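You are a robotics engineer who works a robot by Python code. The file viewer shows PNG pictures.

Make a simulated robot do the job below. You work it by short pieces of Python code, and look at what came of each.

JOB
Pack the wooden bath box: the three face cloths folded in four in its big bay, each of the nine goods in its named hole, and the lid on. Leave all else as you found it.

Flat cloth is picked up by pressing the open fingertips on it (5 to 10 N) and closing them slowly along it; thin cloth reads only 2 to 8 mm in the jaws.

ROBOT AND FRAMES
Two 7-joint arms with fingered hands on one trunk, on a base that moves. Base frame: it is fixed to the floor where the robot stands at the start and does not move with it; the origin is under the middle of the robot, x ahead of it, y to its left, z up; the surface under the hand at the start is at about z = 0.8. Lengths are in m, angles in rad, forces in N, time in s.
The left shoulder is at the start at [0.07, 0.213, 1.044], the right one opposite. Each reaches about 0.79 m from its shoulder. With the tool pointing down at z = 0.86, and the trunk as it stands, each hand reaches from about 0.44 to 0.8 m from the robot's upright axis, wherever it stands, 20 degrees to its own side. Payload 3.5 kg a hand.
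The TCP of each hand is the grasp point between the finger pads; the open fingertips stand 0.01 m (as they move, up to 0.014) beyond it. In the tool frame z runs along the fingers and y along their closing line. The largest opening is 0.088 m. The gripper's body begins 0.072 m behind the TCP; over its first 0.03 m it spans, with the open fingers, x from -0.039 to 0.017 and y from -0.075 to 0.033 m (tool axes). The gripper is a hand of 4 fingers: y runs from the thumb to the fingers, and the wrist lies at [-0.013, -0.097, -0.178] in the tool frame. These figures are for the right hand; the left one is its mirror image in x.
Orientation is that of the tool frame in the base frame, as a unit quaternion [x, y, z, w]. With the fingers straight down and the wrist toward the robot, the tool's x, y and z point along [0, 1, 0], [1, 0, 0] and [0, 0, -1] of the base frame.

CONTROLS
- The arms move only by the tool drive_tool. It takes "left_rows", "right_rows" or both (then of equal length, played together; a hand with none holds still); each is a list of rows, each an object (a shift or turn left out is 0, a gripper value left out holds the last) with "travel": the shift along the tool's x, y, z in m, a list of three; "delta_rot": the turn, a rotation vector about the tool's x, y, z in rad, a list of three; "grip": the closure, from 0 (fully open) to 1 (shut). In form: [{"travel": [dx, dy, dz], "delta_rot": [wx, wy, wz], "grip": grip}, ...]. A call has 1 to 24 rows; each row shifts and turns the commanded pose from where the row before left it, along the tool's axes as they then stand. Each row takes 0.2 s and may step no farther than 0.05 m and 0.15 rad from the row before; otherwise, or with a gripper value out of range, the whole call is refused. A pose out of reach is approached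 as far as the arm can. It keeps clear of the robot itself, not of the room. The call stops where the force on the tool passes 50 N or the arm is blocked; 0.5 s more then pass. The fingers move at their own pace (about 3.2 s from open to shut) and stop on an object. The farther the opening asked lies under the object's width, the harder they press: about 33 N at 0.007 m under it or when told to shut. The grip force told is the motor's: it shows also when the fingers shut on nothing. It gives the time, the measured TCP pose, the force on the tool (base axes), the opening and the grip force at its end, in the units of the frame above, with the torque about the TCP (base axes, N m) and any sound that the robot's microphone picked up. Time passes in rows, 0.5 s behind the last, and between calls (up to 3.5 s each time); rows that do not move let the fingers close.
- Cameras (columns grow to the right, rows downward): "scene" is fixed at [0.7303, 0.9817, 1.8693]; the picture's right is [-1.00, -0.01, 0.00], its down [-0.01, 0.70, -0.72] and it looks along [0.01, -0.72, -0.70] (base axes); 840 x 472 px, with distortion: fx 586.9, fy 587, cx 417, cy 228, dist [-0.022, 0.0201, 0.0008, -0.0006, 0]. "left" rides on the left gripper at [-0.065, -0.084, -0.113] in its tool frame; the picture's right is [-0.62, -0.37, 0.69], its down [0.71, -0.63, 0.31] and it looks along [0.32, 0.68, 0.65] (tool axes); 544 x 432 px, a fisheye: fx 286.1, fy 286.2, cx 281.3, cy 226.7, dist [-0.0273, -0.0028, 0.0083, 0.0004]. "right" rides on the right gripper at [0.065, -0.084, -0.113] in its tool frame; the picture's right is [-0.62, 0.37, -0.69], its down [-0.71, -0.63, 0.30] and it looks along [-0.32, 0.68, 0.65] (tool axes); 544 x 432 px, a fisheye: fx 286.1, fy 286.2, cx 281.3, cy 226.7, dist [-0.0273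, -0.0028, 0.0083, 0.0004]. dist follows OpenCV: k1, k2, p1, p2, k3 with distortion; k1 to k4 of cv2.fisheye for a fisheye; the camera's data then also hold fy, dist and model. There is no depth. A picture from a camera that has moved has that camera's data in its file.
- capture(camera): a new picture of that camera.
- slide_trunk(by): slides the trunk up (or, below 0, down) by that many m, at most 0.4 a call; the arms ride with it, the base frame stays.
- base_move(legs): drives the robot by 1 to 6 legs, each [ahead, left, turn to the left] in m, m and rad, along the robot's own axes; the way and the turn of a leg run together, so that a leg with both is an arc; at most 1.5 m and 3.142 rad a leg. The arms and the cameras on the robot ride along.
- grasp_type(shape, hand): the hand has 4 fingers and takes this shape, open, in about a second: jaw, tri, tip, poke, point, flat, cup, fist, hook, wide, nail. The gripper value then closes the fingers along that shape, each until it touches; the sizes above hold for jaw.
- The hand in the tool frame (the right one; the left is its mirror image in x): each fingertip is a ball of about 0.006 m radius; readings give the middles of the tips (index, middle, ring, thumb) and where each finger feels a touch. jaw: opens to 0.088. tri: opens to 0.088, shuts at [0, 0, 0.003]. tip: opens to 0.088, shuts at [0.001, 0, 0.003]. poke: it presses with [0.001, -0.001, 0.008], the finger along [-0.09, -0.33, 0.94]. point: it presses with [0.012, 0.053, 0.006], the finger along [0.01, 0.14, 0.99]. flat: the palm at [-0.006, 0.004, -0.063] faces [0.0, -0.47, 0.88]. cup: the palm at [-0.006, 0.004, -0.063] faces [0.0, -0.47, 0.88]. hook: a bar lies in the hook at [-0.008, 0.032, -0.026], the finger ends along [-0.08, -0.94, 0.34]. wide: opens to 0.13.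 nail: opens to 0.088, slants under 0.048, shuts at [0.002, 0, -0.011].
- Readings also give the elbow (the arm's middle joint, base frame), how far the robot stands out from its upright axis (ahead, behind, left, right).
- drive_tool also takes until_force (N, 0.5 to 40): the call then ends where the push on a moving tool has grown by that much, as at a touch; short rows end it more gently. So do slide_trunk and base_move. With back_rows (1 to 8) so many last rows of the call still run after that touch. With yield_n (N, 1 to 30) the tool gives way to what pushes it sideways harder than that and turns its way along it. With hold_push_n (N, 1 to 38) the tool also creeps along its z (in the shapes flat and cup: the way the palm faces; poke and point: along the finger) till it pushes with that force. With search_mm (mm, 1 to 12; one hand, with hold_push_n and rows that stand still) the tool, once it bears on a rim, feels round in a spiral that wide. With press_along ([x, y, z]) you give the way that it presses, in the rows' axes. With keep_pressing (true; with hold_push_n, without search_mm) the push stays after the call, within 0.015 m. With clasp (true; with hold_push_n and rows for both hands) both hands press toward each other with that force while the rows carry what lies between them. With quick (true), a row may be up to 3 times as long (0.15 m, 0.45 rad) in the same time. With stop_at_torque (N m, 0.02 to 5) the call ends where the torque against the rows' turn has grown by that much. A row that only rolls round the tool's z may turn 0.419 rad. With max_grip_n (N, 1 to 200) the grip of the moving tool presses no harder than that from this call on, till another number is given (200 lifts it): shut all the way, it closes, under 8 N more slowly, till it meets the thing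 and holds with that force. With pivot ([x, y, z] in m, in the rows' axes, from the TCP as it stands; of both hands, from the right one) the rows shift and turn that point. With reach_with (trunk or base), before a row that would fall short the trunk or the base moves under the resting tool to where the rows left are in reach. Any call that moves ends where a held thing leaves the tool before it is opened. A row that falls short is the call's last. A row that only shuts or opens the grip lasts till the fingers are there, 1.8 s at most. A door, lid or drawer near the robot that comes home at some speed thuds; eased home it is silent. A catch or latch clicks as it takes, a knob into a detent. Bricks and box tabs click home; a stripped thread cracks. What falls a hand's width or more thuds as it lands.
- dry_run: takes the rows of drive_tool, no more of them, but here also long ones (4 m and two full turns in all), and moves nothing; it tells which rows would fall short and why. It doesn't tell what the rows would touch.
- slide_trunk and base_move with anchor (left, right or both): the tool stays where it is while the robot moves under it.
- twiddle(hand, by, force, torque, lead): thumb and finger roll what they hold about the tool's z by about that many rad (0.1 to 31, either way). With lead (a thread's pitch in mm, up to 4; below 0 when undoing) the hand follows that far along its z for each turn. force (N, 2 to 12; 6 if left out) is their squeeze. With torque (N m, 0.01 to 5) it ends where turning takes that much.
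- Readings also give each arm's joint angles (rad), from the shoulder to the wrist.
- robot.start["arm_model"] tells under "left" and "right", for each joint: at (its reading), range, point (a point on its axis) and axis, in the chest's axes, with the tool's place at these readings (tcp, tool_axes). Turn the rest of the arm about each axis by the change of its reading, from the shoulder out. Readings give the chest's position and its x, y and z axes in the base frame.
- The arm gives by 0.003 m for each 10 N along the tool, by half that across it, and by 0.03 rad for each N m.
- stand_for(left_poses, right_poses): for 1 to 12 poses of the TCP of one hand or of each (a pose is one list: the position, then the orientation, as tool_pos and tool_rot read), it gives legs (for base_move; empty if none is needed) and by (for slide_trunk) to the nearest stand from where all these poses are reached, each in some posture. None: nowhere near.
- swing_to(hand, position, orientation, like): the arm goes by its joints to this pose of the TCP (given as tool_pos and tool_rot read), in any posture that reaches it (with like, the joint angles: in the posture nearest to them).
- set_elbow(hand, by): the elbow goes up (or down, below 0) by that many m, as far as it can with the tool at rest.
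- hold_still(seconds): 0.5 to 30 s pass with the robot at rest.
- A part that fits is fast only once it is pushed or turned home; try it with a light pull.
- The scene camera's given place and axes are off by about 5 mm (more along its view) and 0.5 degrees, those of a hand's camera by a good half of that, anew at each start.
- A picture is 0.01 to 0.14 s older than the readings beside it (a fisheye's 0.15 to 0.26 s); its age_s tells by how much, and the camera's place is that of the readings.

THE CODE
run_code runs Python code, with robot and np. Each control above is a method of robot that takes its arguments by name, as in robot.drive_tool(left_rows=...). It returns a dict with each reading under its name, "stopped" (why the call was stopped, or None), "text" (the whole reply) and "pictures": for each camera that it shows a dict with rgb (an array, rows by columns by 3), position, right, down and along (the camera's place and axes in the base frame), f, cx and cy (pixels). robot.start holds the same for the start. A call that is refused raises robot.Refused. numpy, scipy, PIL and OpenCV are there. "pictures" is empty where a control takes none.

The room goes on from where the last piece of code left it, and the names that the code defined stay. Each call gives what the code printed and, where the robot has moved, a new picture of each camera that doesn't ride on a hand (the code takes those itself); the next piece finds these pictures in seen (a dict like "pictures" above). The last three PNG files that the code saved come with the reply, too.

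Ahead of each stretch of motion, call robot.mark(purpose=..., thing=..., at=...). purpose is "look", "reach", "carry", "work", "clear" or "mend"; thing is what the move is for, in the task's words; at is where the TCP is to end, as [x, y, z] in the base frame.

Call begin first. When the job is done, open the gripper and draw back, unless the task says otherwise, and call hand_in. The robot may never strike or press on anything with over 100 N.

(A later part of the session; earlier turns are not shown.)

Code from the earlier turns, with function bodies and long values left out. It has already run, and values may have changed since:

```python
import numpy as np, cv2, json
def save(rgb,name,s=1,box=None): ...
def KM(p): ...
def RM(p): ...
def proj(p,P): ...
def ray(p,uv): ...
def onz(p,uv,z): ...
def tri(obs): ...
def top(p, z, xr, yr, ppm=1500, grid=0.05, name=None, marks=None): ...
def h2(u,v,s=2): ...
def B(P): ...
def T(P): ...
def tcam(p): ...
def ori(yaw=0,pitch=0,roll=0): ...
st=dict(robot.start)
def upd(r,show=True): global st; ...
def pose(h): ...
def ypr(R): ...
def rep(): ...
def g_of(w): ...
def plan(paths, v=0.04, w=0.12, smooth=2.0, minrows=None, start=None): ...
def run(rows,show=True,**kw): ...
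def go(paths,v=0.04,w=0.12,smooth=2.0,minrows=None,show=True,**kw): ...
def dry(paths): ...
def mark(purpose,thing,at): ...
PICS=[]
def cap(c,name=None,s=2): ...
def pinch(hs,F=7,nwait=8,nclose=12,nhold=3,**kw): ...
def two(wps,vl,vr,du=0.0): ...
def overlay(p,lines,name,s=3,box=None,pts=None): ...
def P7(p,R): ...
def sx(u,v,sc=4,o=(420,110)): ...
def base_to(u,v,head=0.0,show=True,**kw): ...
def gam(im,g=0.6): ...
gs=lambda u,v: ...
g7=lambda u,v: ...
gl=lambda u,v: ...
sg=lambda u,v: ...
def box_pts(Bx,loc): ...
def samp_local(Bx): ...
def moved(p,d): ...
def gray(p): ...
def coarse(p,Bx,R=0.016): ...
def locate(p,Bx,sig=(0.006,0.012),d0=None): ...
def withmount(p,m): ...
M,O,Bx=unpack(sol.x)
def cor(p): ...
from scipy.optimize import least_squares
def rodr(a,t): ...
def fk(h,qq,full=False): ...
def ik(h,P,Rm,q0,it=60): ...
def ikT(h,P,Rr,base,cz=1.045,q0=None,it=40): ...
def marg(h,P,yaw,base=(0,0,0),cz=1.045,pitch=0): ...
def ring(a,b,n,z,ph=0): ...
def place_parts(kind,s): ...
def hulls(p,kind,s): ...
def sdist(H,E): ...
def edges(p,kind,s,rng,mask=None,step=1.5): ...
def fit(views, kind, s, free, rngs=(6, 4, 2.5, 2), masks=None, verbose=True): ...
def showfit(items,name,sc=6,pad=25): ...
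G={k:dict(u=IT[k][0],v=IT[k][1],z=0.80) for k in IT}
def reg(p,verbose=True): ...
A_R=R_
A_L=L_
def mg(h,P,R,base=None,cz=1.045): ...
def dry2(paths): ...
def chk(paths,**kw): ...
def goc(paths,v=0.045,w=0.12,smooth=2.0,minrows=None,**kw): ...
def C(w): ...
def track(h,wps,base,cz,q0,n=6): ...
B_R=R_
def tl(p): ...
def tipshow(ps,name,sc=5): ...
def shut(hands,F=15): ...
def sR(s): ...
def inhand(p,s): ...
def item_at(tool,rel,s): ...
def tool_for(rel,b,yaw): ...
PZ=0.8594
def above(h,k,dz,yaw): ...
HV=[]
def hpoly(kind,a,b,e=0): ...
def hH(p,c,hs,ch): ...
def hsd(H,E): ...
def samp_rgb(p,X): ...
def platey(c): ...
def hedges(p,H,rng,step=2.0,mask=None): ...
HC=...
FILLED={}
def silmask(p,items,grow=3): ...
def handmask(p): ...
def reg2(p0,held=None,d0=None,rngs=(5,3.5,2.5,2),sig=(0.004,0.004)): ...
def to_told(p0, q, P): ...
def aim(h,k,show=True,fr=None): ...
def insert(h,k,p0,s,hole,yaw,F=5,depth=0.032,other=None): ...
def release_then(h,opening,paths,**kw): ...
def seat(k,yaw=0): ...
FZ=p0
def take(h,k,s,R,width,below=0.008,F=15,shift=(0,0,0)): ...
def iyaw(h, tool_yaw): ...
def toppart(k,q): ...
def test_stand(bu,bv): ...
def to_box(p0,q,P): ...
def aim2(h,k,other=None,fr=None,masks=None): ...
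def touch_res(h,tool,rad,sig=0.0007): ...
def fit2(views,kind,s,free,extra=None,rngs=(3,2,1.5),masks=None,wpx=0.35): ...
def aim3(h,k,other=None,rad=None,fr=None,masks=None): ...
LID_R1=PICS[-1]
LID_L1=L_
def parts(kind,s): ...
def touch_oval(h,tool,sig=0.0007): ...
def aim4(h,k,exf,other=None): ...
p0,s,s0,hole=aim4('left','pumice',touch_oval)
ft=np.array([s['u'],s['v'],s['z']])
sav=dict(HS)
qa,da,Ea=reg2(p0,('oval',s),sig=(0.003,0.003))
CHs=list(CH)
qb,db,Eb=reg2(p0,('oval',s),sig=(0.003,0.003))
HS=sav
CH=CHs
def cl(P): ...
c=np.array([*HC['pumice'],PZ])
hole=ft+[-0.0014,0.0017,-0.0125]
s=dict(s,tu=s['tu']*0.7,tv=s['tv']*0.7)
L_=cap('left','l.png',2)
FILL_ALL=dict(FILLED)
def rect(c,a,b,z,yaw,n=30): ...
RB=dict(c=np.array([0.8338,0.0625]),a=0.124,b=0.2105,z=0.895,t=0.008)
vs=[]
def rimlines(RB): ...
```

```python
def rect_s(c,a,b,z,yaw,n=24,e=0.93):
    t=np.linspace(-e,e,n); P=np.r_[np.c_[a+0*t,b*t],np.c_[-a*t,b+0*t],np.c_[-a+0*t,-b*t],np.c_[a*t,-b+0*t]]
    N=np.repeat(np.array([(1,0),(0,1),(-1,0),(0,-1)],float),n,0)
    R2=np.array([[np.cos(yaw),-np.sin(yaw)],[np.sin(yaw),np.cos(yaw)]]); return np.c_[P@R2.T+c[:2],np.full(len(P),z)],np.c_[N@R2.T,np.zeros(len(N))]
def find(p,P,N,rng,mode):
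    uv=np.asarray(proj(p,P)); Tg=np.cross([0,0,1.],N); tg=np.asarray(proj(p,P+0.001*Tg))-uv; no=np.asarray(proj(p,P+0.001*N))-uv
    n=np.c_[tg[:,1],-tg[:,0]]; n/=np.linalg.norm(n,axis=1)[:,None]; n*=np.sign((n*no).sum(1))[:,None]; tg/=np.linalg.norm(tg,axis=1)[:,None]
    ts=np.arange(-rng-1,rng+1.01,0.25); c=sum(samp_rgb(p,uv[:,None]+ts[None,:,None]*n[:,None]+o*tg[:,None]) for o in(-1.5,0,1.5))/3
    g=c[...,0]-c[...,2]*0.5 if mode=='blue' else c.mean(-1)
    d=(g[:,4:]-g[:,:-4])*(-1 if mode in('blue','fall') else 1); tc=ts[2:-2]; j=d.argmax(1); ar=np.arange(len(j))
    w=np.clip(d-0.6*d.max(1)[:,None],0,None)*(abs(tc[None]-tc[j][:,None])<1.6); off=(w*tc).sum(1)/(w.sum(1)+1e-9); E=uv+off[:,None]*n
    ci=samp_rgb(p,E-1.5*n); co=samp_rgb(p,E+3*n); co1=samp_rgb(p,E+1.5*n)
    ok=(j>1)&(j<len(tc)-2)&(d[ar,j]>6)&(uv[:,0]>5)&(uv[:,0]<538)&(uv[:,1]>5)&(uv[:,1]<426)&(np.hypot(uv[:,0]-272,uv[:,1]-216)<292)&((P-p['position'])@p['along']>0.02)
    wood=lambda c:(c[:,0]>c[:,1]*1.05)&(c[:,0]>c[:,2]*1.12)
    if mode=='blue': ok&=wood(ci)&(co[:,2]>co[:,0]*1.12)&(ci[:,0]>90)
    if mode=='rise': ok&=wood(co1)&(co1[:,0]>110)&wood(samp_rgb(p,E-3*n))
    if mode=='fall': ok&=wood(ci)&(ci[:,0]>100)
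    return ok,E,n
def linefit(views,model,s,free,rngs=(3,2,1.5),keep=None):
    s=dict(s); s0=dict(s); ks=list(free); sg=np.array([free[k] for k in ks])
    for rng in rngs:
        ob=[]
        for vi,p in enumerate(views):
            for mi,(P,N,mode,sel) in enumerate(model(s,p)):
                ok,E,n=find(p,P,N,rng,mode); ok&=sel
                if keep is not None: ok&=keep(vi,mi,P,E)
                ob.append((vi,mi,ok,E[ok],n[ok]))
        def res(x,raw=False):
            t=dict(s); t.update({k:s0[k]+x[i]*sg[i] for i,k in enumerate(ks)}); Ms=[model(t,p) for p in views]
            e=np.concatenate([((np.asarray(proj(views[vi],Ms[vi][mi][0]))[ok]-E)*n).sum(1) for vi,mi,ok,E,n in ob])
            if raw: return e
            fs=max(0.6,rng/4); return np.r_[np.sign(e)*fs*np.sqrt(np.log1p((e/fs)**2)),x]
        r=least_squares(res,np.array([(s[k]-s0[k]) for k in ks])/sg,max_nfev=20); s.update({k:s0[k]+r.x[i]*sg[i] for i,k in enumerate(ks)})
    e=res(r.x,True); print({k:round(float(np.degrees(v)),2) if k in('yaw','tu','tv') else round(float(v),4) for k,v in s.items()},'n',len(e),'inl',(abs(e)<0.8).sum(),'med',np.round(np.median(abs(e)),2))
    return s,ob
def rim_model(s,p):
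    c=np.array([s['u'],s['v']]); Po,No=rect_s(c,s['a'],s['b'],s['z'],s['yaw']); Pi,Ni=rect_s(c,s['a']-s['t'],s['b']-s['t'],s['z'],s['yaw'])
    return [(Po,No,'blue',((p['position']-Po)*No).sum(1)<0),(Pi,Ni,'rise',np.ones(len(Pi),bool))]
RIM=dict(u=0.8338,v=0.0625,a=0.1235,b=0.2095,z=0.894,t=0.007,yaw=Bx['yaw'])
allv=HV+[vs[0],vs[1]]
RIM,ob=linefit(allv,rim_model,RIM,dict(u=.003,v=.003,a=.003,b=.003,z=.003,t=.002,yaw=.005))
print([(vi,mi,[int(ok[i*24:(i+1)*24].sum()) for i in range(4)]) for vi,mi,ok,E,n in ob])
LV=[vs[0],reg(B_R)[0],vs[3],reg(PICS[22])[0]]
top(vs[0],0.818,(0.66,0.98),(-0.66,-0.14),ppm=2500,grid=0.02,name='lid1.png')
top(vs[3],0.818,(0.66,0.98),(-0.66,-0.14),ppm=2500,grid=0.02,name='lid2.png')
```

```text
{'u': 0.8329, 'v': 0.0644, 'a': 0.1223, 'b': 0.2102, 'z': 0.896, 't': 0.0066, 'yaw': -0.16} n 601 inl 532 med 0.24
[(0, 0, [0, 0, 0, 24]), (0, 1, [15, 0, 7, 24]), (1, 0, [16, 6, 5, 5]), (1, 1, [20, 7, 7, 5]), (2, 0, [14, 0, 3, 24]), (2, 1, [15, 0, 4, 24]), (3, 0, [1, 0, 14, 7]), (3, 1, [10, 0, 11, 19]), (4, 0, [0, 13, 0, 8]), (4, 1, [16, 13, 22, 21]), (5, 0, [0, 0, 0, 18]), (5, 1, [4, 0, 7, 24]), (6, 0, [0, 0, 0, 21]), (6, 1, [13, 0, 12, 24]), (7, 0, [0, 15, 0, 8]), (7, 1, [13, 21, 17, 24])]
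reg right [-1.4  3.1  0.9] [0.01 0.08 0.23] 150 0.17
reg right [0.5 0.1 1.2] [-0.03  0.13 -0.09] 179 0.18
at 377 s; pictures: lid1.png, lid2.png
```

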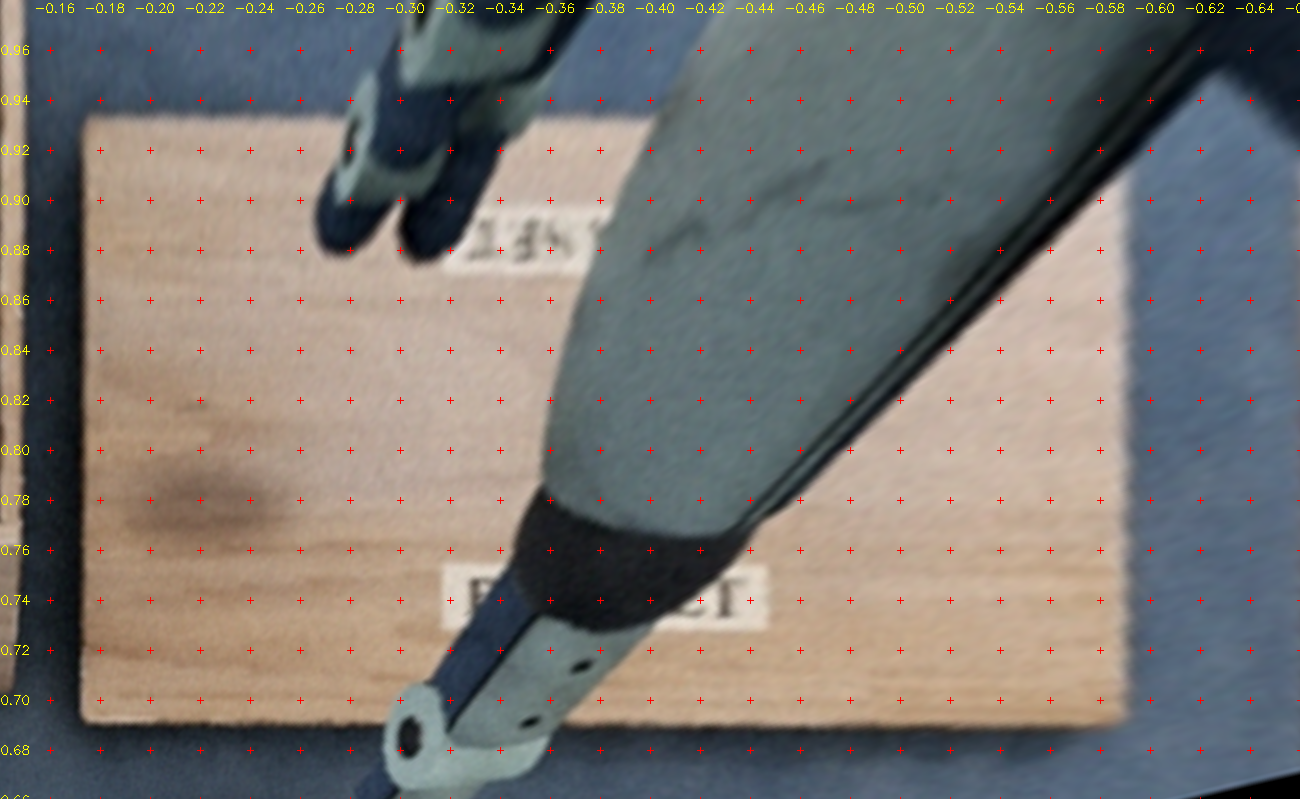

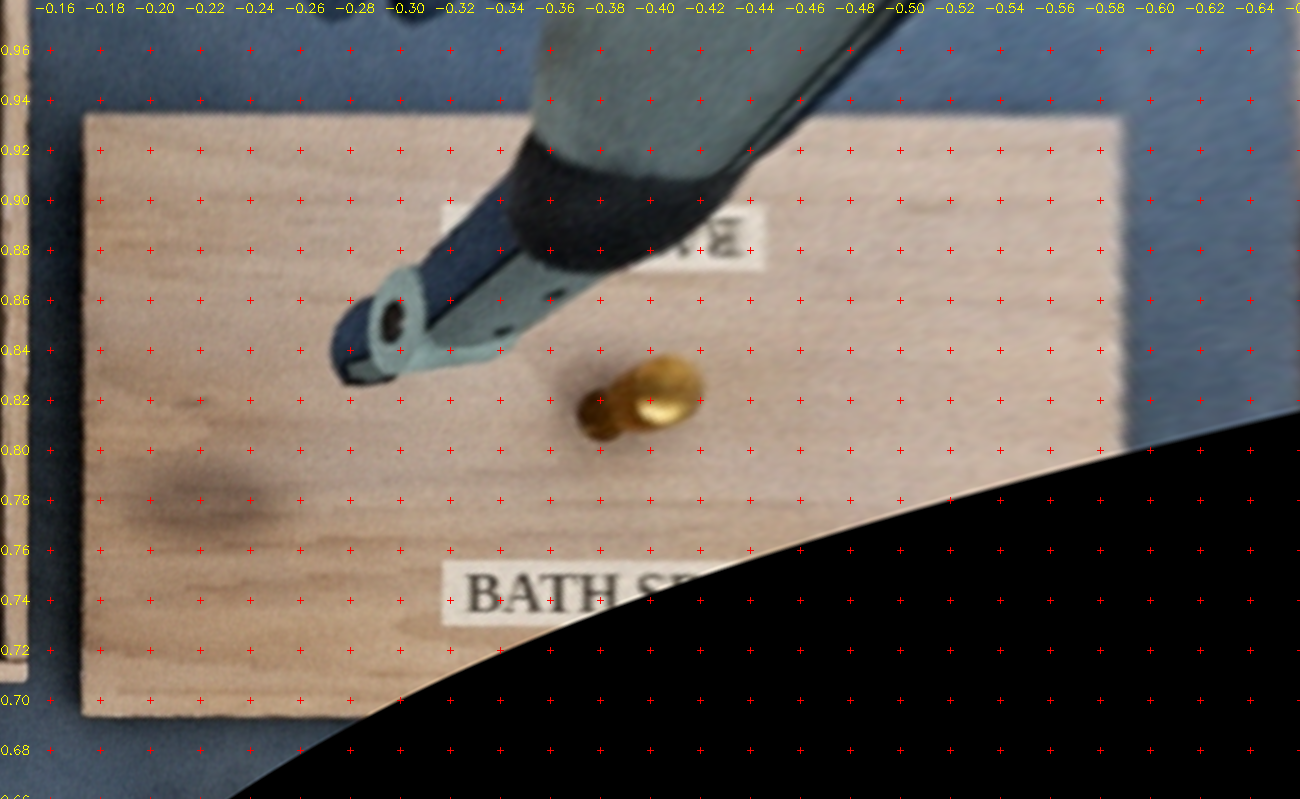

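```python
def lid_model(s,p):
    c=np.array([s['u'],s['v'],s['z']]); Rm=sR(s).as_matrix(); out=[]
    P,N=rect_s(np.zeros(2),s['a'],s['b'],0,0); P=P@Rm.T+c; N=N@Rm.T
    out.append((P,N,s.get('_m','blue') if False else 'blue',((p['position']-P)*N).sum(1)<0))
    for sg in (-1,1):
        P,N=rect_s(np.array([sg*s['lu'],0]),s['la'],s['lb'],0,0,n=12,e=0.85); out.append((P@Rm.T+c,N@Rm.T,'lab',np.ones(len(P),bool)))
    return out
_find0=find
def find(p,P,N,rng,mode):
    if mode!='lab': return _find0(p,P,N,rng,mode)
    uv=np.asarray(proj(p,P)); Tg=np.cross([0,0,1.],N); tg=np.asarray(proj(p,P+0.001*Tg))-uv; no=np.asarray(proj(p,P+0.001*N))-uv
    n=np.c_[tg[:,1],-tg[:,0]]; n/=np.linalg.norm(n,axis=1)[:,None]; n*=np.sign((n*no).sum(1))[:,None]; tg/=np.linalg.norm(tg,axis=1)[:,None]
    ts=np.arange(-rng-1,rng+1.01,0.25); c=sum(samp_rgb(p,uv[:,None]+ts[None,:,None]*n[:,None]+o*tg[:,None]) for o in(-1.5,0,1.5))/3
    g=c[...,1:].mean(-1); d=-(g[:,4:]-g[:,:-4]); tc=ts[2:-2]; j=d.argmax(1); ar=np.arange(len(j))
    w=np.clip(d-0.6*d.max(1)[:,None],0,None)*(abs(tc[None]-tc[j][:,None])<1.6); off=(w*tc).sum(1)/(w.sum(1)+1e-9); E=uv+off[:,None]*n
    ci=samp_rgb(p,E-1.5*n); co=samp_rgb(p,E+3*n)
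    ok=(j>1)&(j<len(tc)-2)&(d[ar,j]>3)&(uv[:,0]>5)&(uv[:,0]<538)&(uv[:,1]>5)&(uv[:,1]<426)&(np.hypot(uv[:,0]-272,uv[:,1]-216)<292)
    ok&=(co[:,0]>co[:,1]*1.05)&(co[:,0]>90)&(ci[:,1]>co[:,1]+6)
    return ok,E,n
LID=dict(u=0.8135,v=-0.3815,z=0.817,a=0.1215,b=0.209,yaw=-0.003,lu=0.071,la=0.013,lb=0.0645)
FILLED={k:FILL_ALL[k] for k in('soap',)}
qFZ,_,_=reg2(FZ,None)
FILLED=FILL_ALL
qL1,_,_=reg2(LID_L1,None); qR1,_,_=reg2(LID_R1,None)
LV2=LV+[qFZ,qL1,qR1]
LID,ob=linefit(LV2,lid_model,LID,dict(u=.004,v=.004,z=.004,a=.003,b=.003,yaw=.01,lu=.002,la=.001,lb=.002))
def lidlines(s):
    c=np.array([s['u'],s['v'],s['z']]); Rm=sR(s).as_matrix()
    return [(rect(np.zeros(2),s['a'],s['b'],0,0)@Rm.T+c,(255,0,0))]+[(rect(np.array([sg*s['lu'],0]),s['la'],s['lb'],0,0)@Rm.T+c,(0,255,255)) for sg in(-1,1)]
c=np.array([LID['u'],LID['v'],LID['z']])
KN=[(0.010,0),(0.010,0.016),(0.013,0.018),(0.013,0.026),(0.008,0.031)]
knob=[(cl(ring(r_,r_,24,z))+c,(0,255,0)) for r_,z in KN]
uv=proj(qL1,c); overlay(qL1,lidlines(LID)+knob,'o1.png',10,(int(uv[0])-50,int(uv[1])-55,min(int(uv[0])+40,544),int(uv[1])+25))
uv=proj(qFZ,c); overlay(qFZ,lidlines(LID)+knob,'o2.png',10,(int(uv[0])-50,int(uv[1])-55,min(int(uv[0])+40,544),int(uv[1])+25))
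overlay(qR1,lidlines(LID)+knob,'o3.png',3,(0,100,400,432))
```

```text
reg2 [ 0.5 -1.2  0.2] [ 0.37 -0.27  0.06] labels 54 holes {'orange': 28, 'salt': 21, 'balm': 18, 'pumice': 41, 'fizz': 40} inl 180 of 202 med 0.19
reg2 [ 2.1 -0.3  0.2] [ 0.3  -0.04  0.01] labels 70 holes {} inl 55 of 70 med 0.34
reg2 [-1.5 -3.  -2.5] [-0.07  0.03 -0.01] labels 55 holes {} inl 53 of 55 med 0.14
{'u': 0.8149, 'v': -0.3833, 'z': 0.8159, 'a': 0.1209, 'b': 0.2093, 'yaw': -0.04, 'lu': 0.0718, 'la': 0.0134, 'lb': 0.0654} n 540 inl 502 med 0.23
at 377 s; pictures: o1.png, o2.png, o3.png
```

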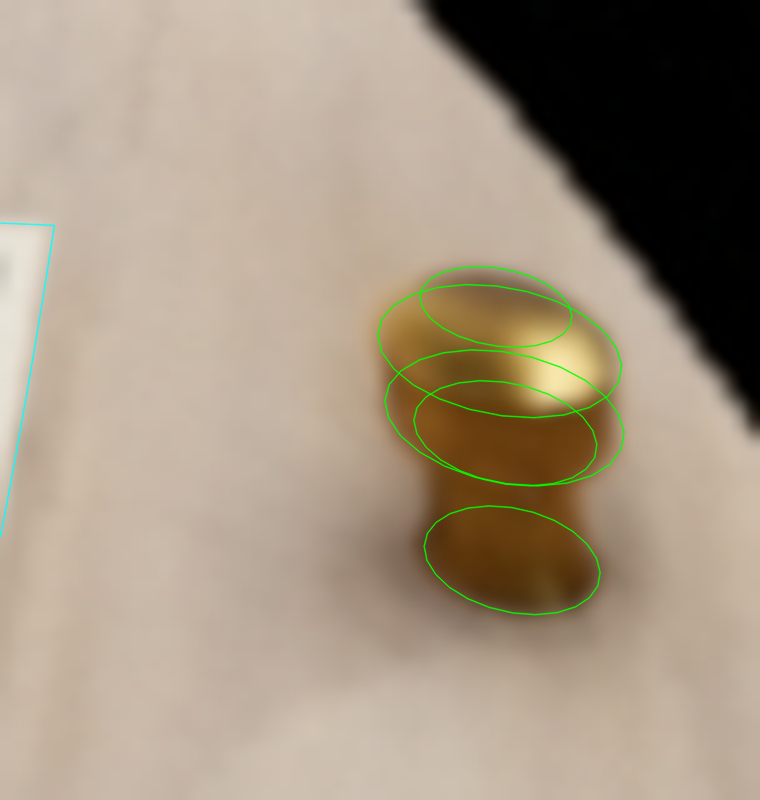

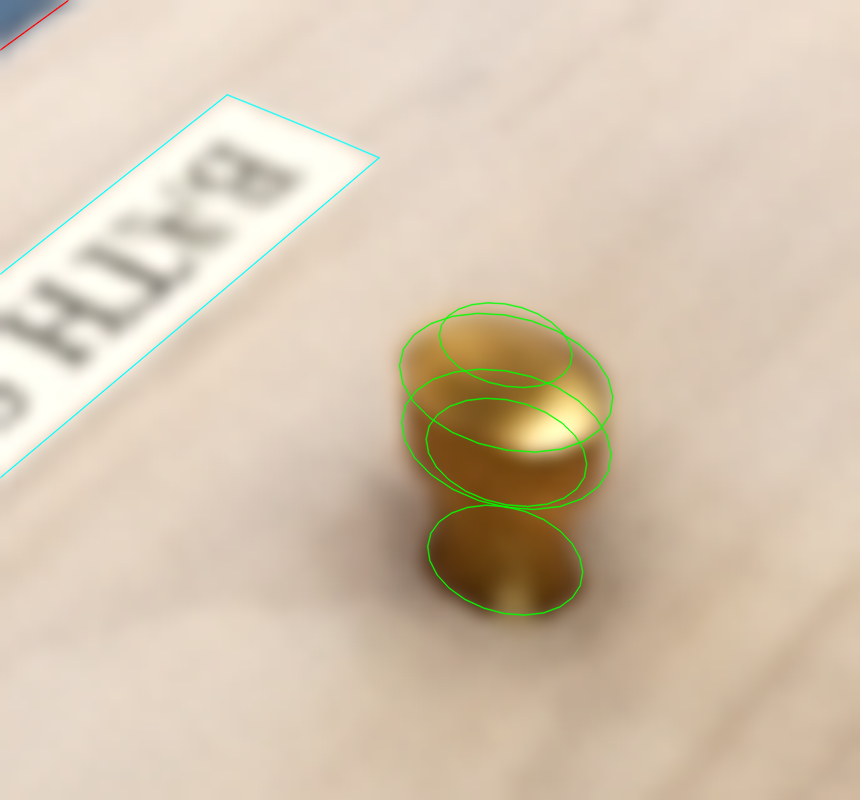

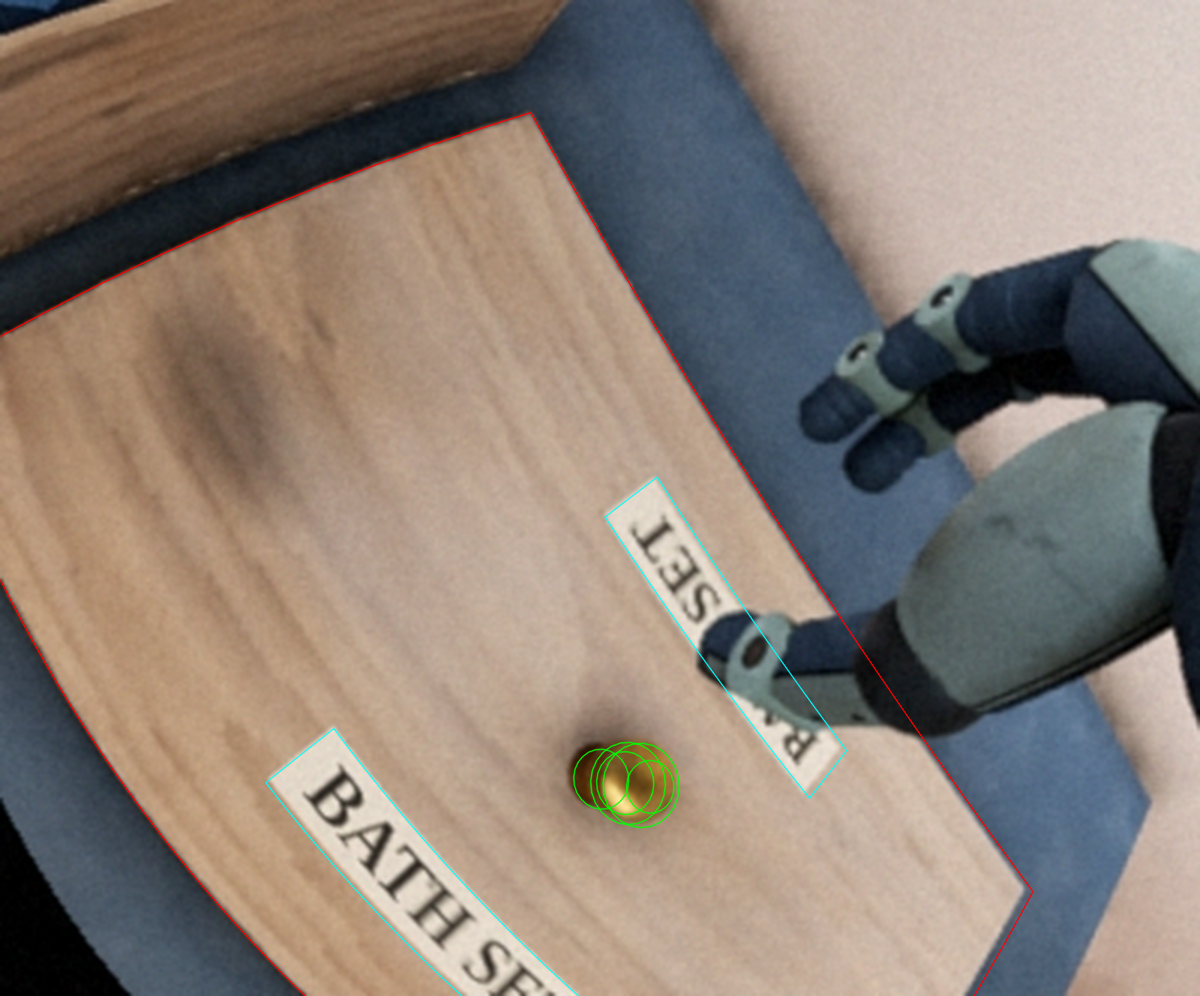

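```python
ref=tl(L_); P0,R0=L_['tool']
def vcam(P,R):
    D=R*R0.inv(); q=dict(ref); q['position']=np.array(P)+D.apply(ref['position']-P0)
    for k in('right','down','along'): q[k]=D.apply(ref[k])
    return q
cor4=np.array([[0.7106,0.2746,0.896],[0.955,0.2746,0.896],[0.7106,0.1,0.896],[0.7106,-0.146,0.896],[0.955,-0.146,0.896],[0.7106,0.2746,0.80]])
for P,R in (((0.765,0.42,0.89),ori(-35)),((0.75,0.42,0.92),ori(-45)),((0.74,0.41,0.93),ori(-45,15)),((0.76,0.40,0.93),ori(-50,10,-10)),((0.75,0.40,0.95),ori(-50,15,0))):
    q=vcam(P,R); print(P,ypr(R),np.round(q['position'],3),(2*np.asarray(proj(q,cor4))).round().astype(int).tolist())
    p0=pose('left')[0]
    print('   ',chk({'left':[(p0+[0,0,0.06],None),((0.80,0.2,0.955),ori(-25,5,-8)),(P,R)]},v=0.045)[:150])
```

```text
(0.765, 0.42, 0.89) [-35.  -0.   0.] [0.656 0.416 1.007] [[840, 101], [430, 230], [838, -99], [831, -194], [611, -87], [921, 270]]
    every row is in reach
(0.75, 0.42, 0.92) [-45.  -0.   0.] [0.642 0.435 1.037] [[774, 169], [419, 313], [754, -22], [737, -120], [546, -6], [857, 298]]
    every row is in reach
(0.74, 0.41, 0.93) [-45.  15.   0.] [0.613 0.444 1.021] [[802, 249], [498, 384], [809, 66], [805, -31], [639, 86], [902, 381]]
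    every row is in reach
(0.76, 0.4, 0.93) [-50.  10. -10.] [0.657 0.454 1.04 ] [[813, 286], [440, 406], [797, 113], [781, 22], [592, 116], [875, 423]]
    every row is in reach
(0.75, 0.4, 0.95) [-50.  15.   0.] [0.626 0.445 1.041] [[826, 294], [506, 433], [808, 105], [789, 5], [625, 125], [915, 414]]
    every row is in reach
at 377 s; pictures: scene
```

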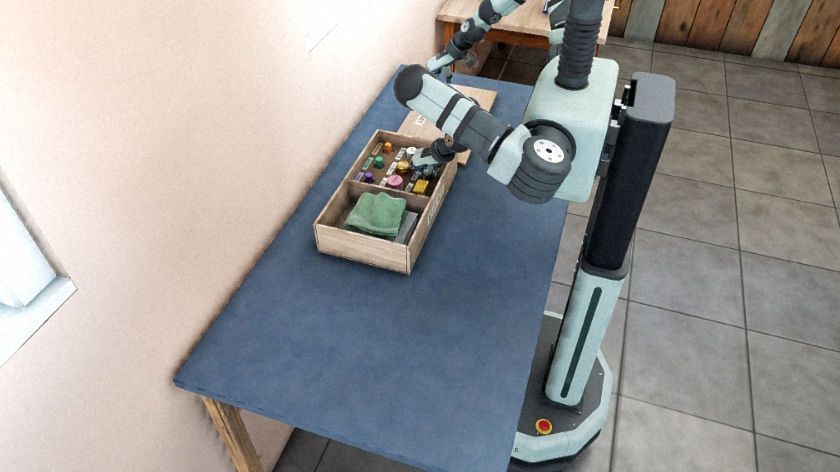

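```python
best=[]
for u in (0.74,0.77,0.80):
 for v in (0.40,0.44,0.48):
  for z in (0.88,0.91,0.94):
   for yw in (-70,-60,-50,-40,-30):
    for pt in (0,15,30):
     for rl in (0,-15,-30):
      R=ori(yw,pt,rl); q=vcam((u,v,z),R); uv=2*np.asarray(proj(q,cor4))
      fl=uv[1]; clear=max(min(350-fl[1]+max(fl[0]-420,0)*0.55,300),fl[0]-620)
      m=min(clear,uv[:,1].min()-10,1000-uv[:,0].max())
      if m>10 and q['position'][0]<0.69: best.append((q['position'][2]+0.0005*(abs(pt)+abs(rl))+0.3*(q['position'][1]-0.4),m,(u,v,z,yw,pt,rl),np.round(q['position'],3),uv.round().astype(int).tolist()))
best.sort(key=lambda t:t[0])
for b_ in best[:8]: print(b_[1:], mg('left',b_[2][:3],ori(*b_[2][3:]),(0.379,0.0634,-0.3),1.185))
```

```text
(np.float64(34.530794863408346), (0.74, 0.4, 0.88, -30, 30, -15), array([0.602, 0.441, 0.95 ]), [[830, 248], [536, 364], [923, 119], [965, 56], [786, 144], [932, 453]]) (0.55, 4)
(np.float64(12.946976248388125), (0.74, 0.48, 0.88, -50, 30, 0), array([0.604, 0.54 , 0.938]), [[762, 146], [540, 356], [795, 68], [813, 23], [686, 146], [888, 280]]) (0.63, 7)
(np.float64(30.625659417309862), (0.74, 0.44, 0.88, -30, 30, -15), array([0.602, 0.481, 0.95 ]), [[863, 204], [573, 330], [933, 103], [969, 50], [799, 134], [955, 393]]) (0.58, 2)
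(np.float64(13.838621799312463), (0.77, 0.48, 0.88, -60, 30, 0), array([0.646, 0.563, 0.938]), [[756, 149], [517, 389], [764, 96], [769, 65], [644, 193], [879, 279]]) (0.7, 1)
(np.float64(38.50192952042727), (0.8, 0.48, 0.88, -60, 30, 0), array([0.676, 0.563, 0.938]), [[796, 111], [537, 368], [790, 71], [785, 49], [658, 178], [920, 249]]) ('x', 0.034)
(np.float64(35.89888721214309), (0.74, 0.44, 0.88, -40, 30, -15), array([0.611, 0.505, 0.95 ]), [[812, 222], [522, 370], [864, 135], [891, 87], [728, 178], [905, 395]]) (0.7, 2)
(np.float64(41.22957851800493), (0.77, 0.44, 0.88, -40, 30, -15), array([0.641, 0.505, 0.95 ]), [[869, 196], [544, 358], [899, 117], [914, 75], [746, 167], [959, 382]]) (0.74, 1)
(np.float64(18.187496004827835), (0.77, 0.4, 0.88, -30, 30, -30), array([0.648, 0.473, 0.953]), [[906, 304], [525, 382], [958, 216], [982, 173], [788, 224], [949, 523]]) (0.49, 1)
at 377 s; pictures: none, as the robot has not moved
```

```python
PV,RV=(0.76,0.415,0.895),ori(-35,25,-18)
q=vcam(PV,RV); print(np.round(q['position'],3),(2*np.asarray(proj(q,cor4))).round().astype(int).tolist())
kt=to_told(LID_R1,qR1,[LID['u'],LID['v'],LID['z']]); print(kt)
p0,R0=pose('left'); pr,Rr=pose('right')
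mark('reach','lid',(kt[0],kt[1],0.885))
release_then('left',0.035,{'left':[(p0+[0.001,0,0.06],None,None),((0.78,0.30,0.95),ori(-25,18,-17),None),(PV,RV,None)],
  'right':[(pr+[0,-0.01,-0.005],None,None),((kt[0]+0.002,kt[1]+0.008,0.905),ori(15),g_of(0.046)),((kt[0],kt[1],0.885),None,None)]},v=[0.028,0.045,0.035])
L_=cap('left','l.png',2); R_=cap('right','r.png',2)
```

```text
[0.635 0.47  0.978] [[879, 262], [527, 363], [921, 141], [940, 80], [753, 152], [946, 452]]
[ 0.817  -0.3781  0.8207]
rows 16
t=382.0 stopped=None base(uv)=[0.379  0.0634] head=-0.3 chestz=1.184
  left [0.7596 0.4151 0.8955] [-34.9  25.1 -17.7] F [-0.6  0.2  0.1] open 0.0348 gf 0.0
  right [ 0.8177 -0.3776  0.8847] [15.  -0.1  0.1] F [-0.7 -0.2 -0.2] open 0.0448 gf 0.0
  | left joints allow a turn about the tool's z of: [2.443, -5.236] | right joints allow a turn about the tool's z of: [4.712, -3.316]
at 382 s; pictures: scene, l.png, r.png
```

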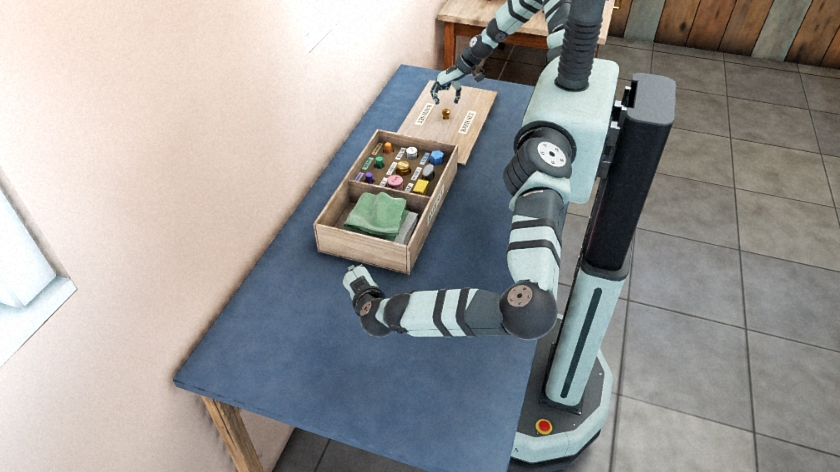

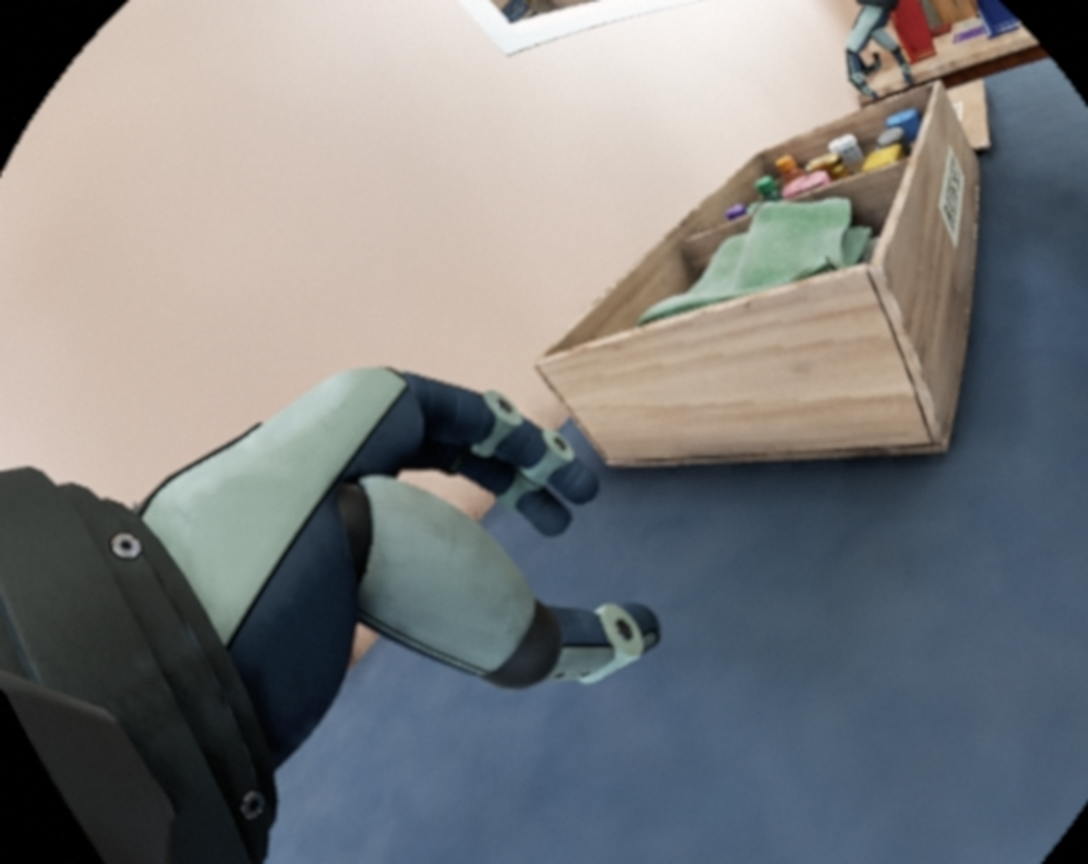

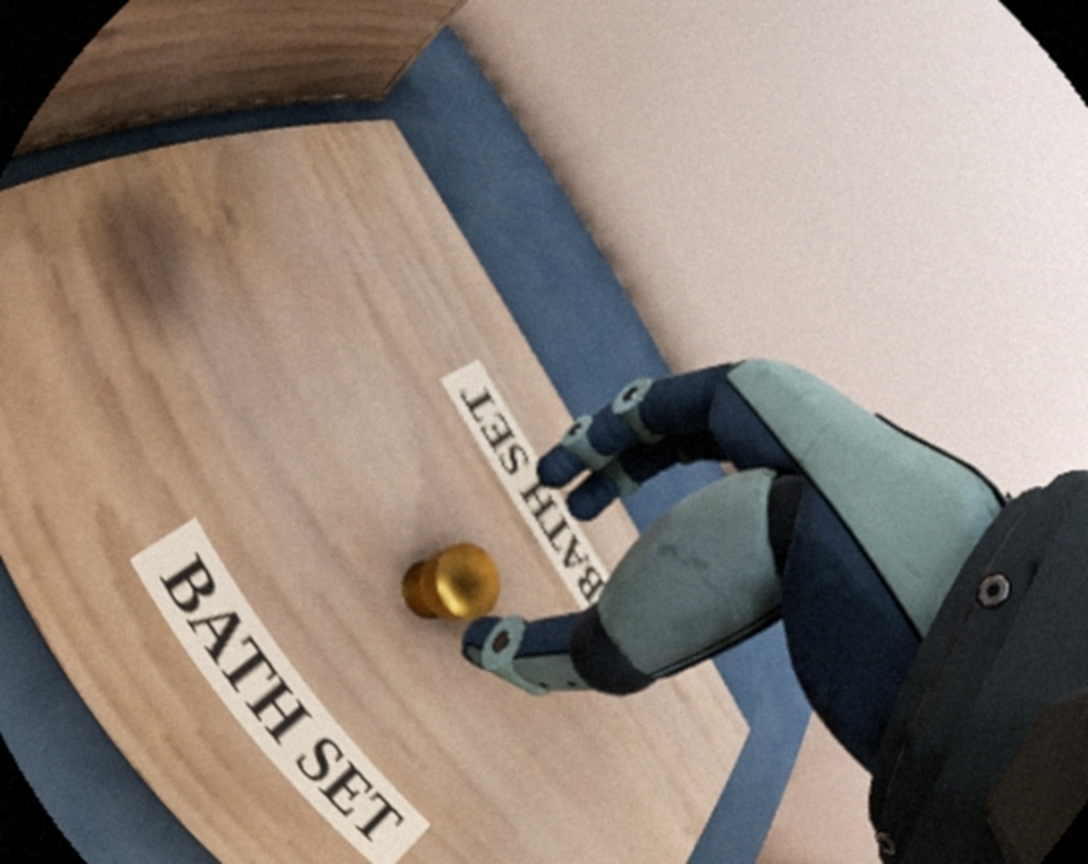

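```python
S2=cap('scene'); save(S2['rgb'],'s.png',6,(305,115,470,280))
s=dict(LID,u=kt[0],v=kt[1],z=kt[2],tu=0,tv=0)
lidR,ob=linefit([tl(R_)],lid_model,s,dict(u=.004,v=.004,z=.004,yaw=.01,tu=.004,tv=.004),rngs=(4,3,2,1.5))
c=np.array([lidR['u'],lidR['v'],lidR['z']])
overlay(tl(R_),lidlines(lidR)+[(cl(ring(r_,r_,24,z))+c,(0,255,0)) for r_,z in KN[::3]],'o1.png',3,(0,40,400,432))
WATCH=L_
RB=dict(c=np.array([RIM['u'],RIM['v']]),a=RIM['a'],b=RIM['b'],z=RIM['z'],t=RIM['t'])
overlay(cor(L_),rimlines(RB),'o2.png',5,(255,30,505,245))
```

```text
{'u': 0.8208, 'v': -0.379, 'z': 0.8172, 'a': 0.1209, 'b': 0.2093, 'yaw': 0.11, 'lu': 0.0718, 'la': 0.0134, 'lb': 0.0654, 'tu': -0.14, 'tv': -0.6} n 120 inl 117 med 0.2
at 382 s; pictures: s.png, o1.png, o2.png
```

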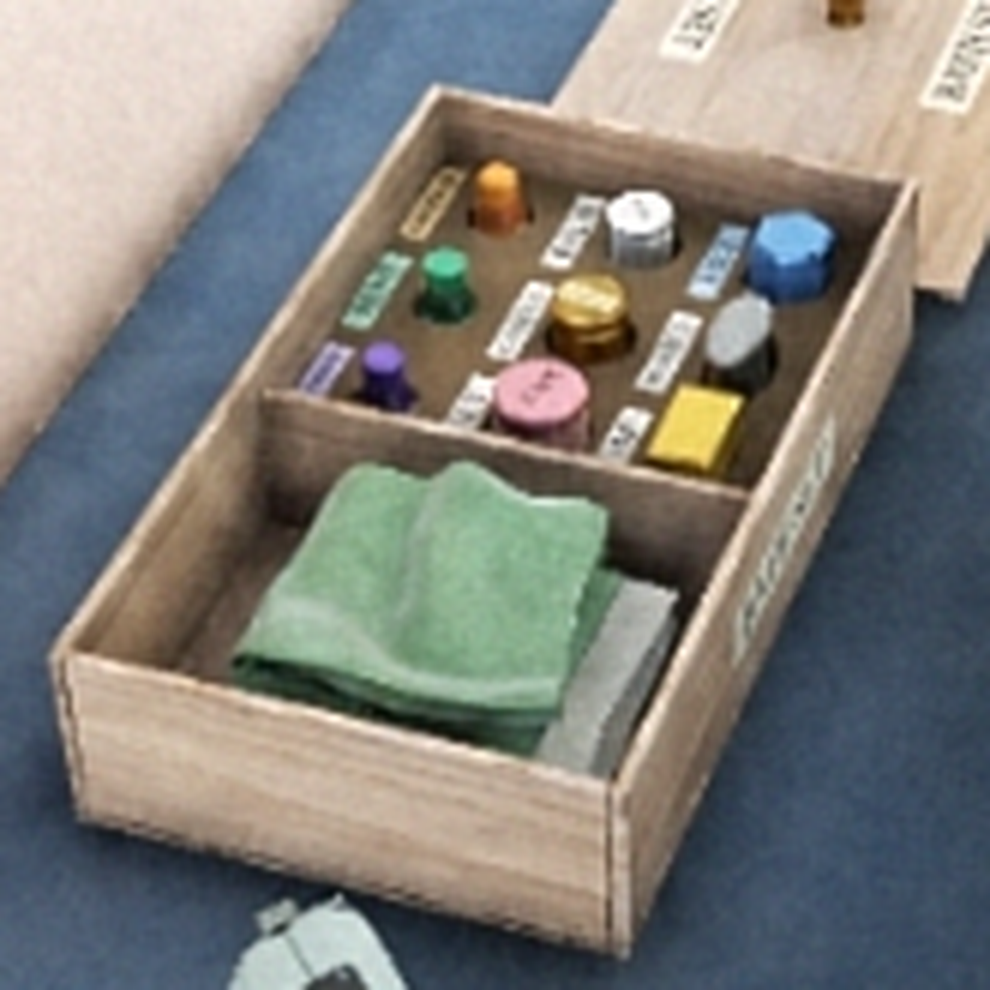

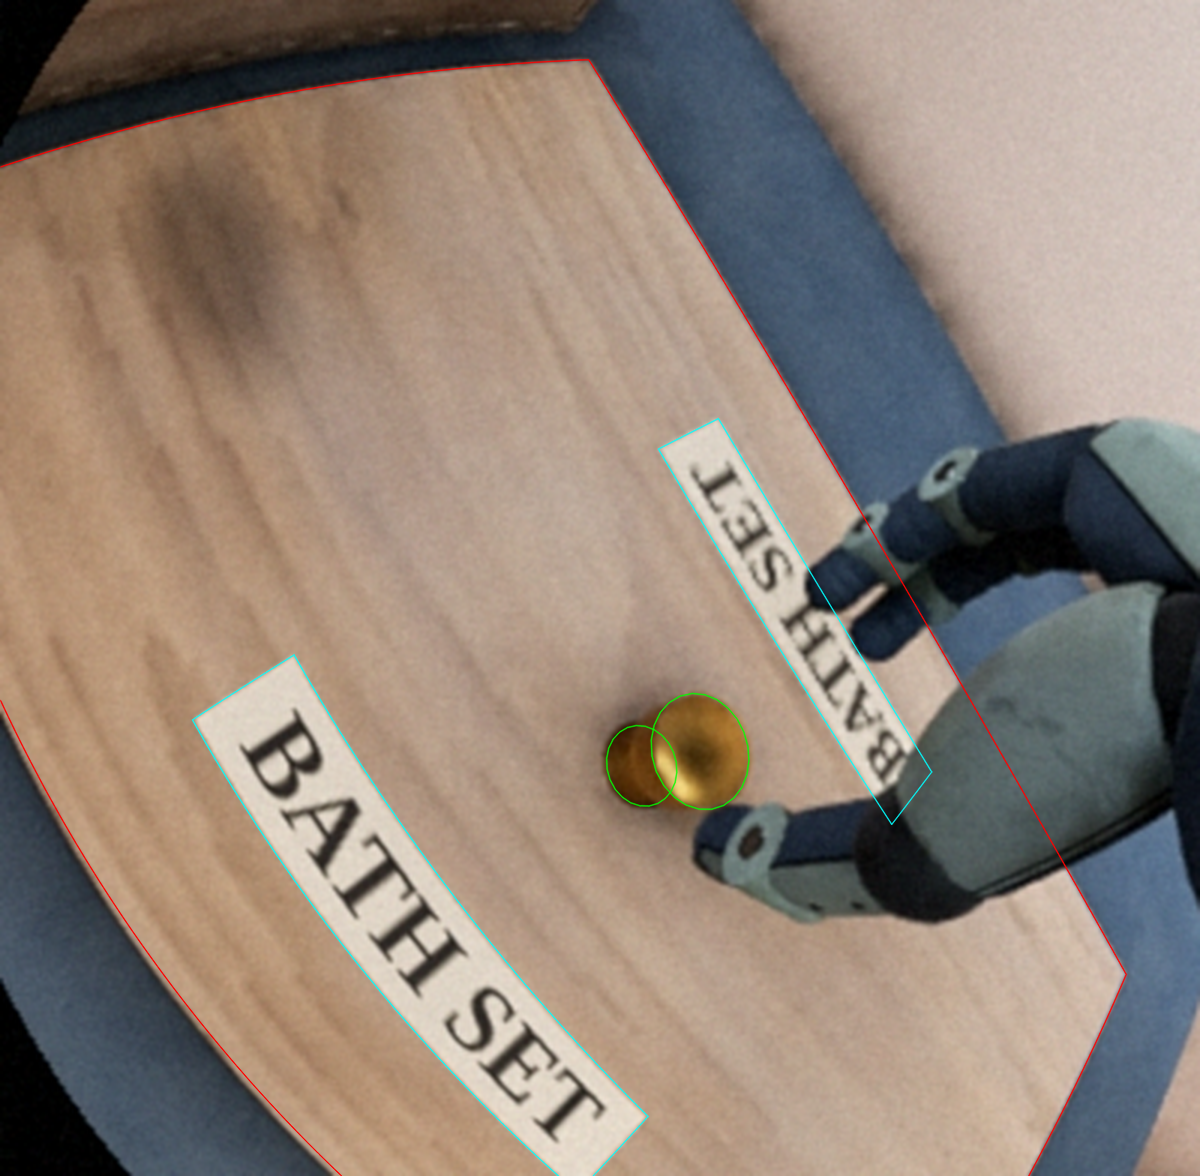

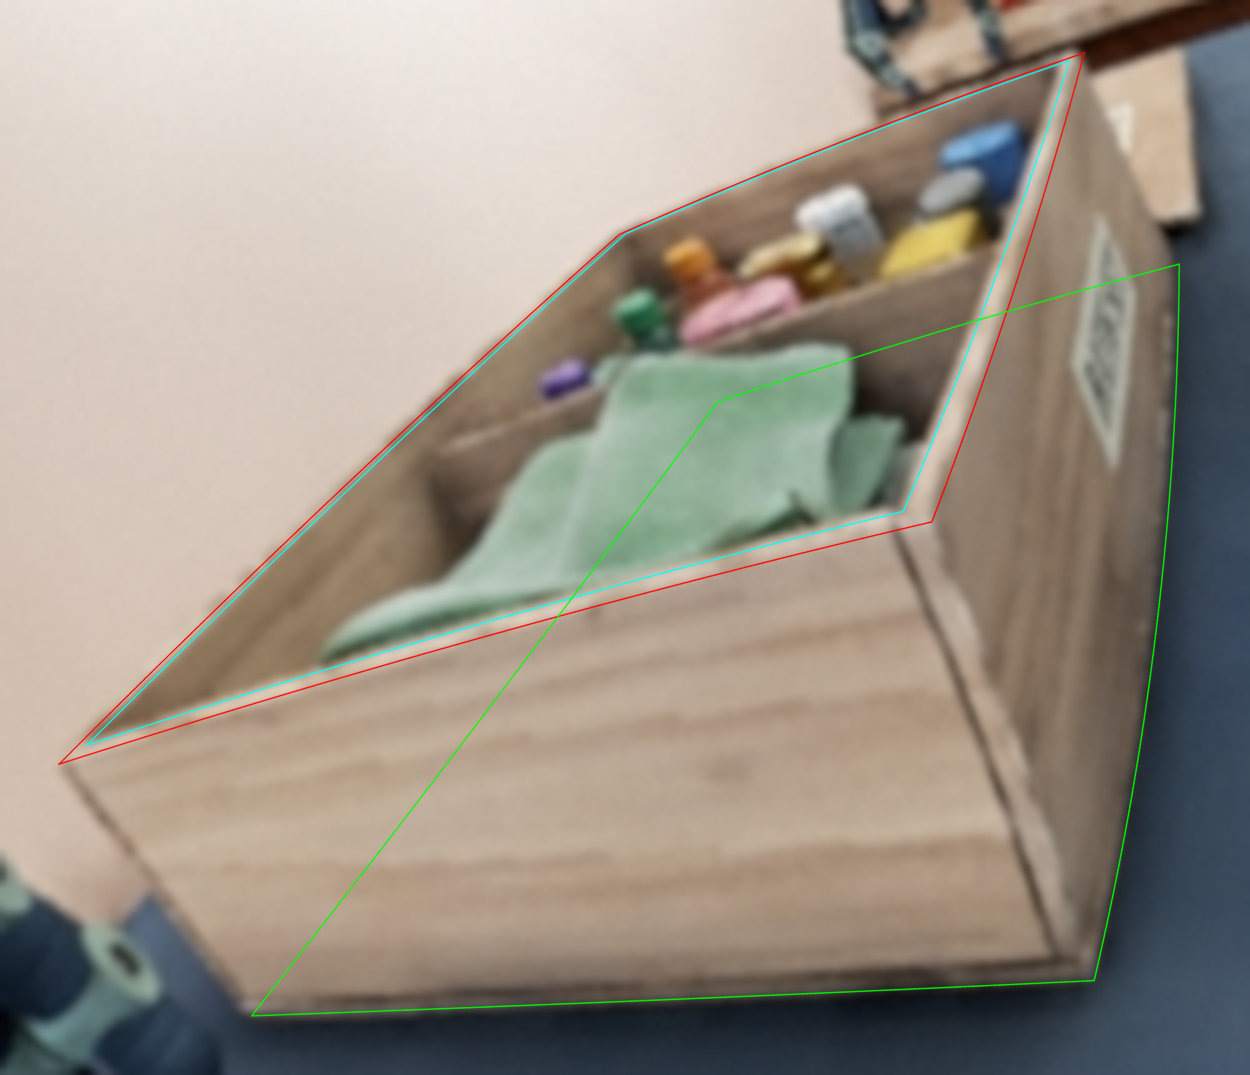

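```python
P=np.array([lidR['u'],lidR['v'],0.833]); Rk=ori(15)
mark('reach','lid',P)
paths={'right':[(P+[0,0,0.028],Rk,g_of(0.040)),(P,None,None)]}
t=chk(paths,v=0.018,smooth=1.5); assert t.startswith('every'),t
rows=plan(paths,v=0.018,smooth=1.5); rows['right_rows']+=[{'grip':g_of(0.040)},{'grip':1.0},{'grip':1.0}]
r=run(rows,max_grip_n=30)
print(st['right_fingertips'])
R_=cap('right')
lid2,ob=linefit([tl(R_)],lid_model,lidR,dict(u=.004,v=.004,z=.004,yaw=.01,tu=.004,tv=.004),rngs=(4,3,2,1.5))
c=np.array([lid2['u'],lid2['v'],lid2['z']])
overlay(tl(R_),lidlines(lid2)+[(cl(ring(r_,r_,24,z))+c,(0,255,0)) for r_,z in KN[::3]],'o1.png',3,(0,40,400,432))
Pt,Rt=R_['tool']; print('touches over lid',np.round((Pt+Rt.apply(np.array([t for t in st['right_touch'] if t is not None]))-c)*1000,1).tolist())
```

```text
rows 8
t=385.6 stopped=None base(uv)=[0.379  0.0634] head=-0.3 chestz=1.184
  left [0.7597 0.415  0.8959] [-34.9  25.1 -17.7] F [-0.6  0.1  0.2] open 0.0348 gf 0.1
  right [ 0.821  -0.3792  0.8333] [15.1  0.7 -0.5] F [-1.8  0.4  0.2] open 0.0107 gf 30.4
  | left_mean force: [-0.47, 0.3, 0.15] | right_mean force: [-0.98, -0.21, -0.14] | right_touch: [[0.0053, 0.0089, 0.0015], [-0.0052, 0.009, 0.007], -, [-0.0011, -0.0121, -0.0046]] | right joints allow a turn about the tool's z of: [4.887, -3.142]
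[[0.0068, 0.0104, 0.0026], [-0.0081, 0.0103, 0.0032], [-0.0218, -0.0053, -0.052], [-0.0002, -0.0127, 0.0026]]
{'u': 0.8232, 'v': -0.3771, 'z': 0.8196, 'a': 0.1209, 'b': 0.2093, 'yaw': 0.15, 'lu': 0.0718, 'la': 0.0134, 'lb': 0.0654, 'tu': 0.12, 'tv': -0.68} n 87 inl 77 med 0.23
touches over lid [[5.0, 5.4, 12.2], [7.9, -4.8, 6.8], [-13.7, -6.2, 18.1]]
at 386 s; pictures: scene, o1.png
```

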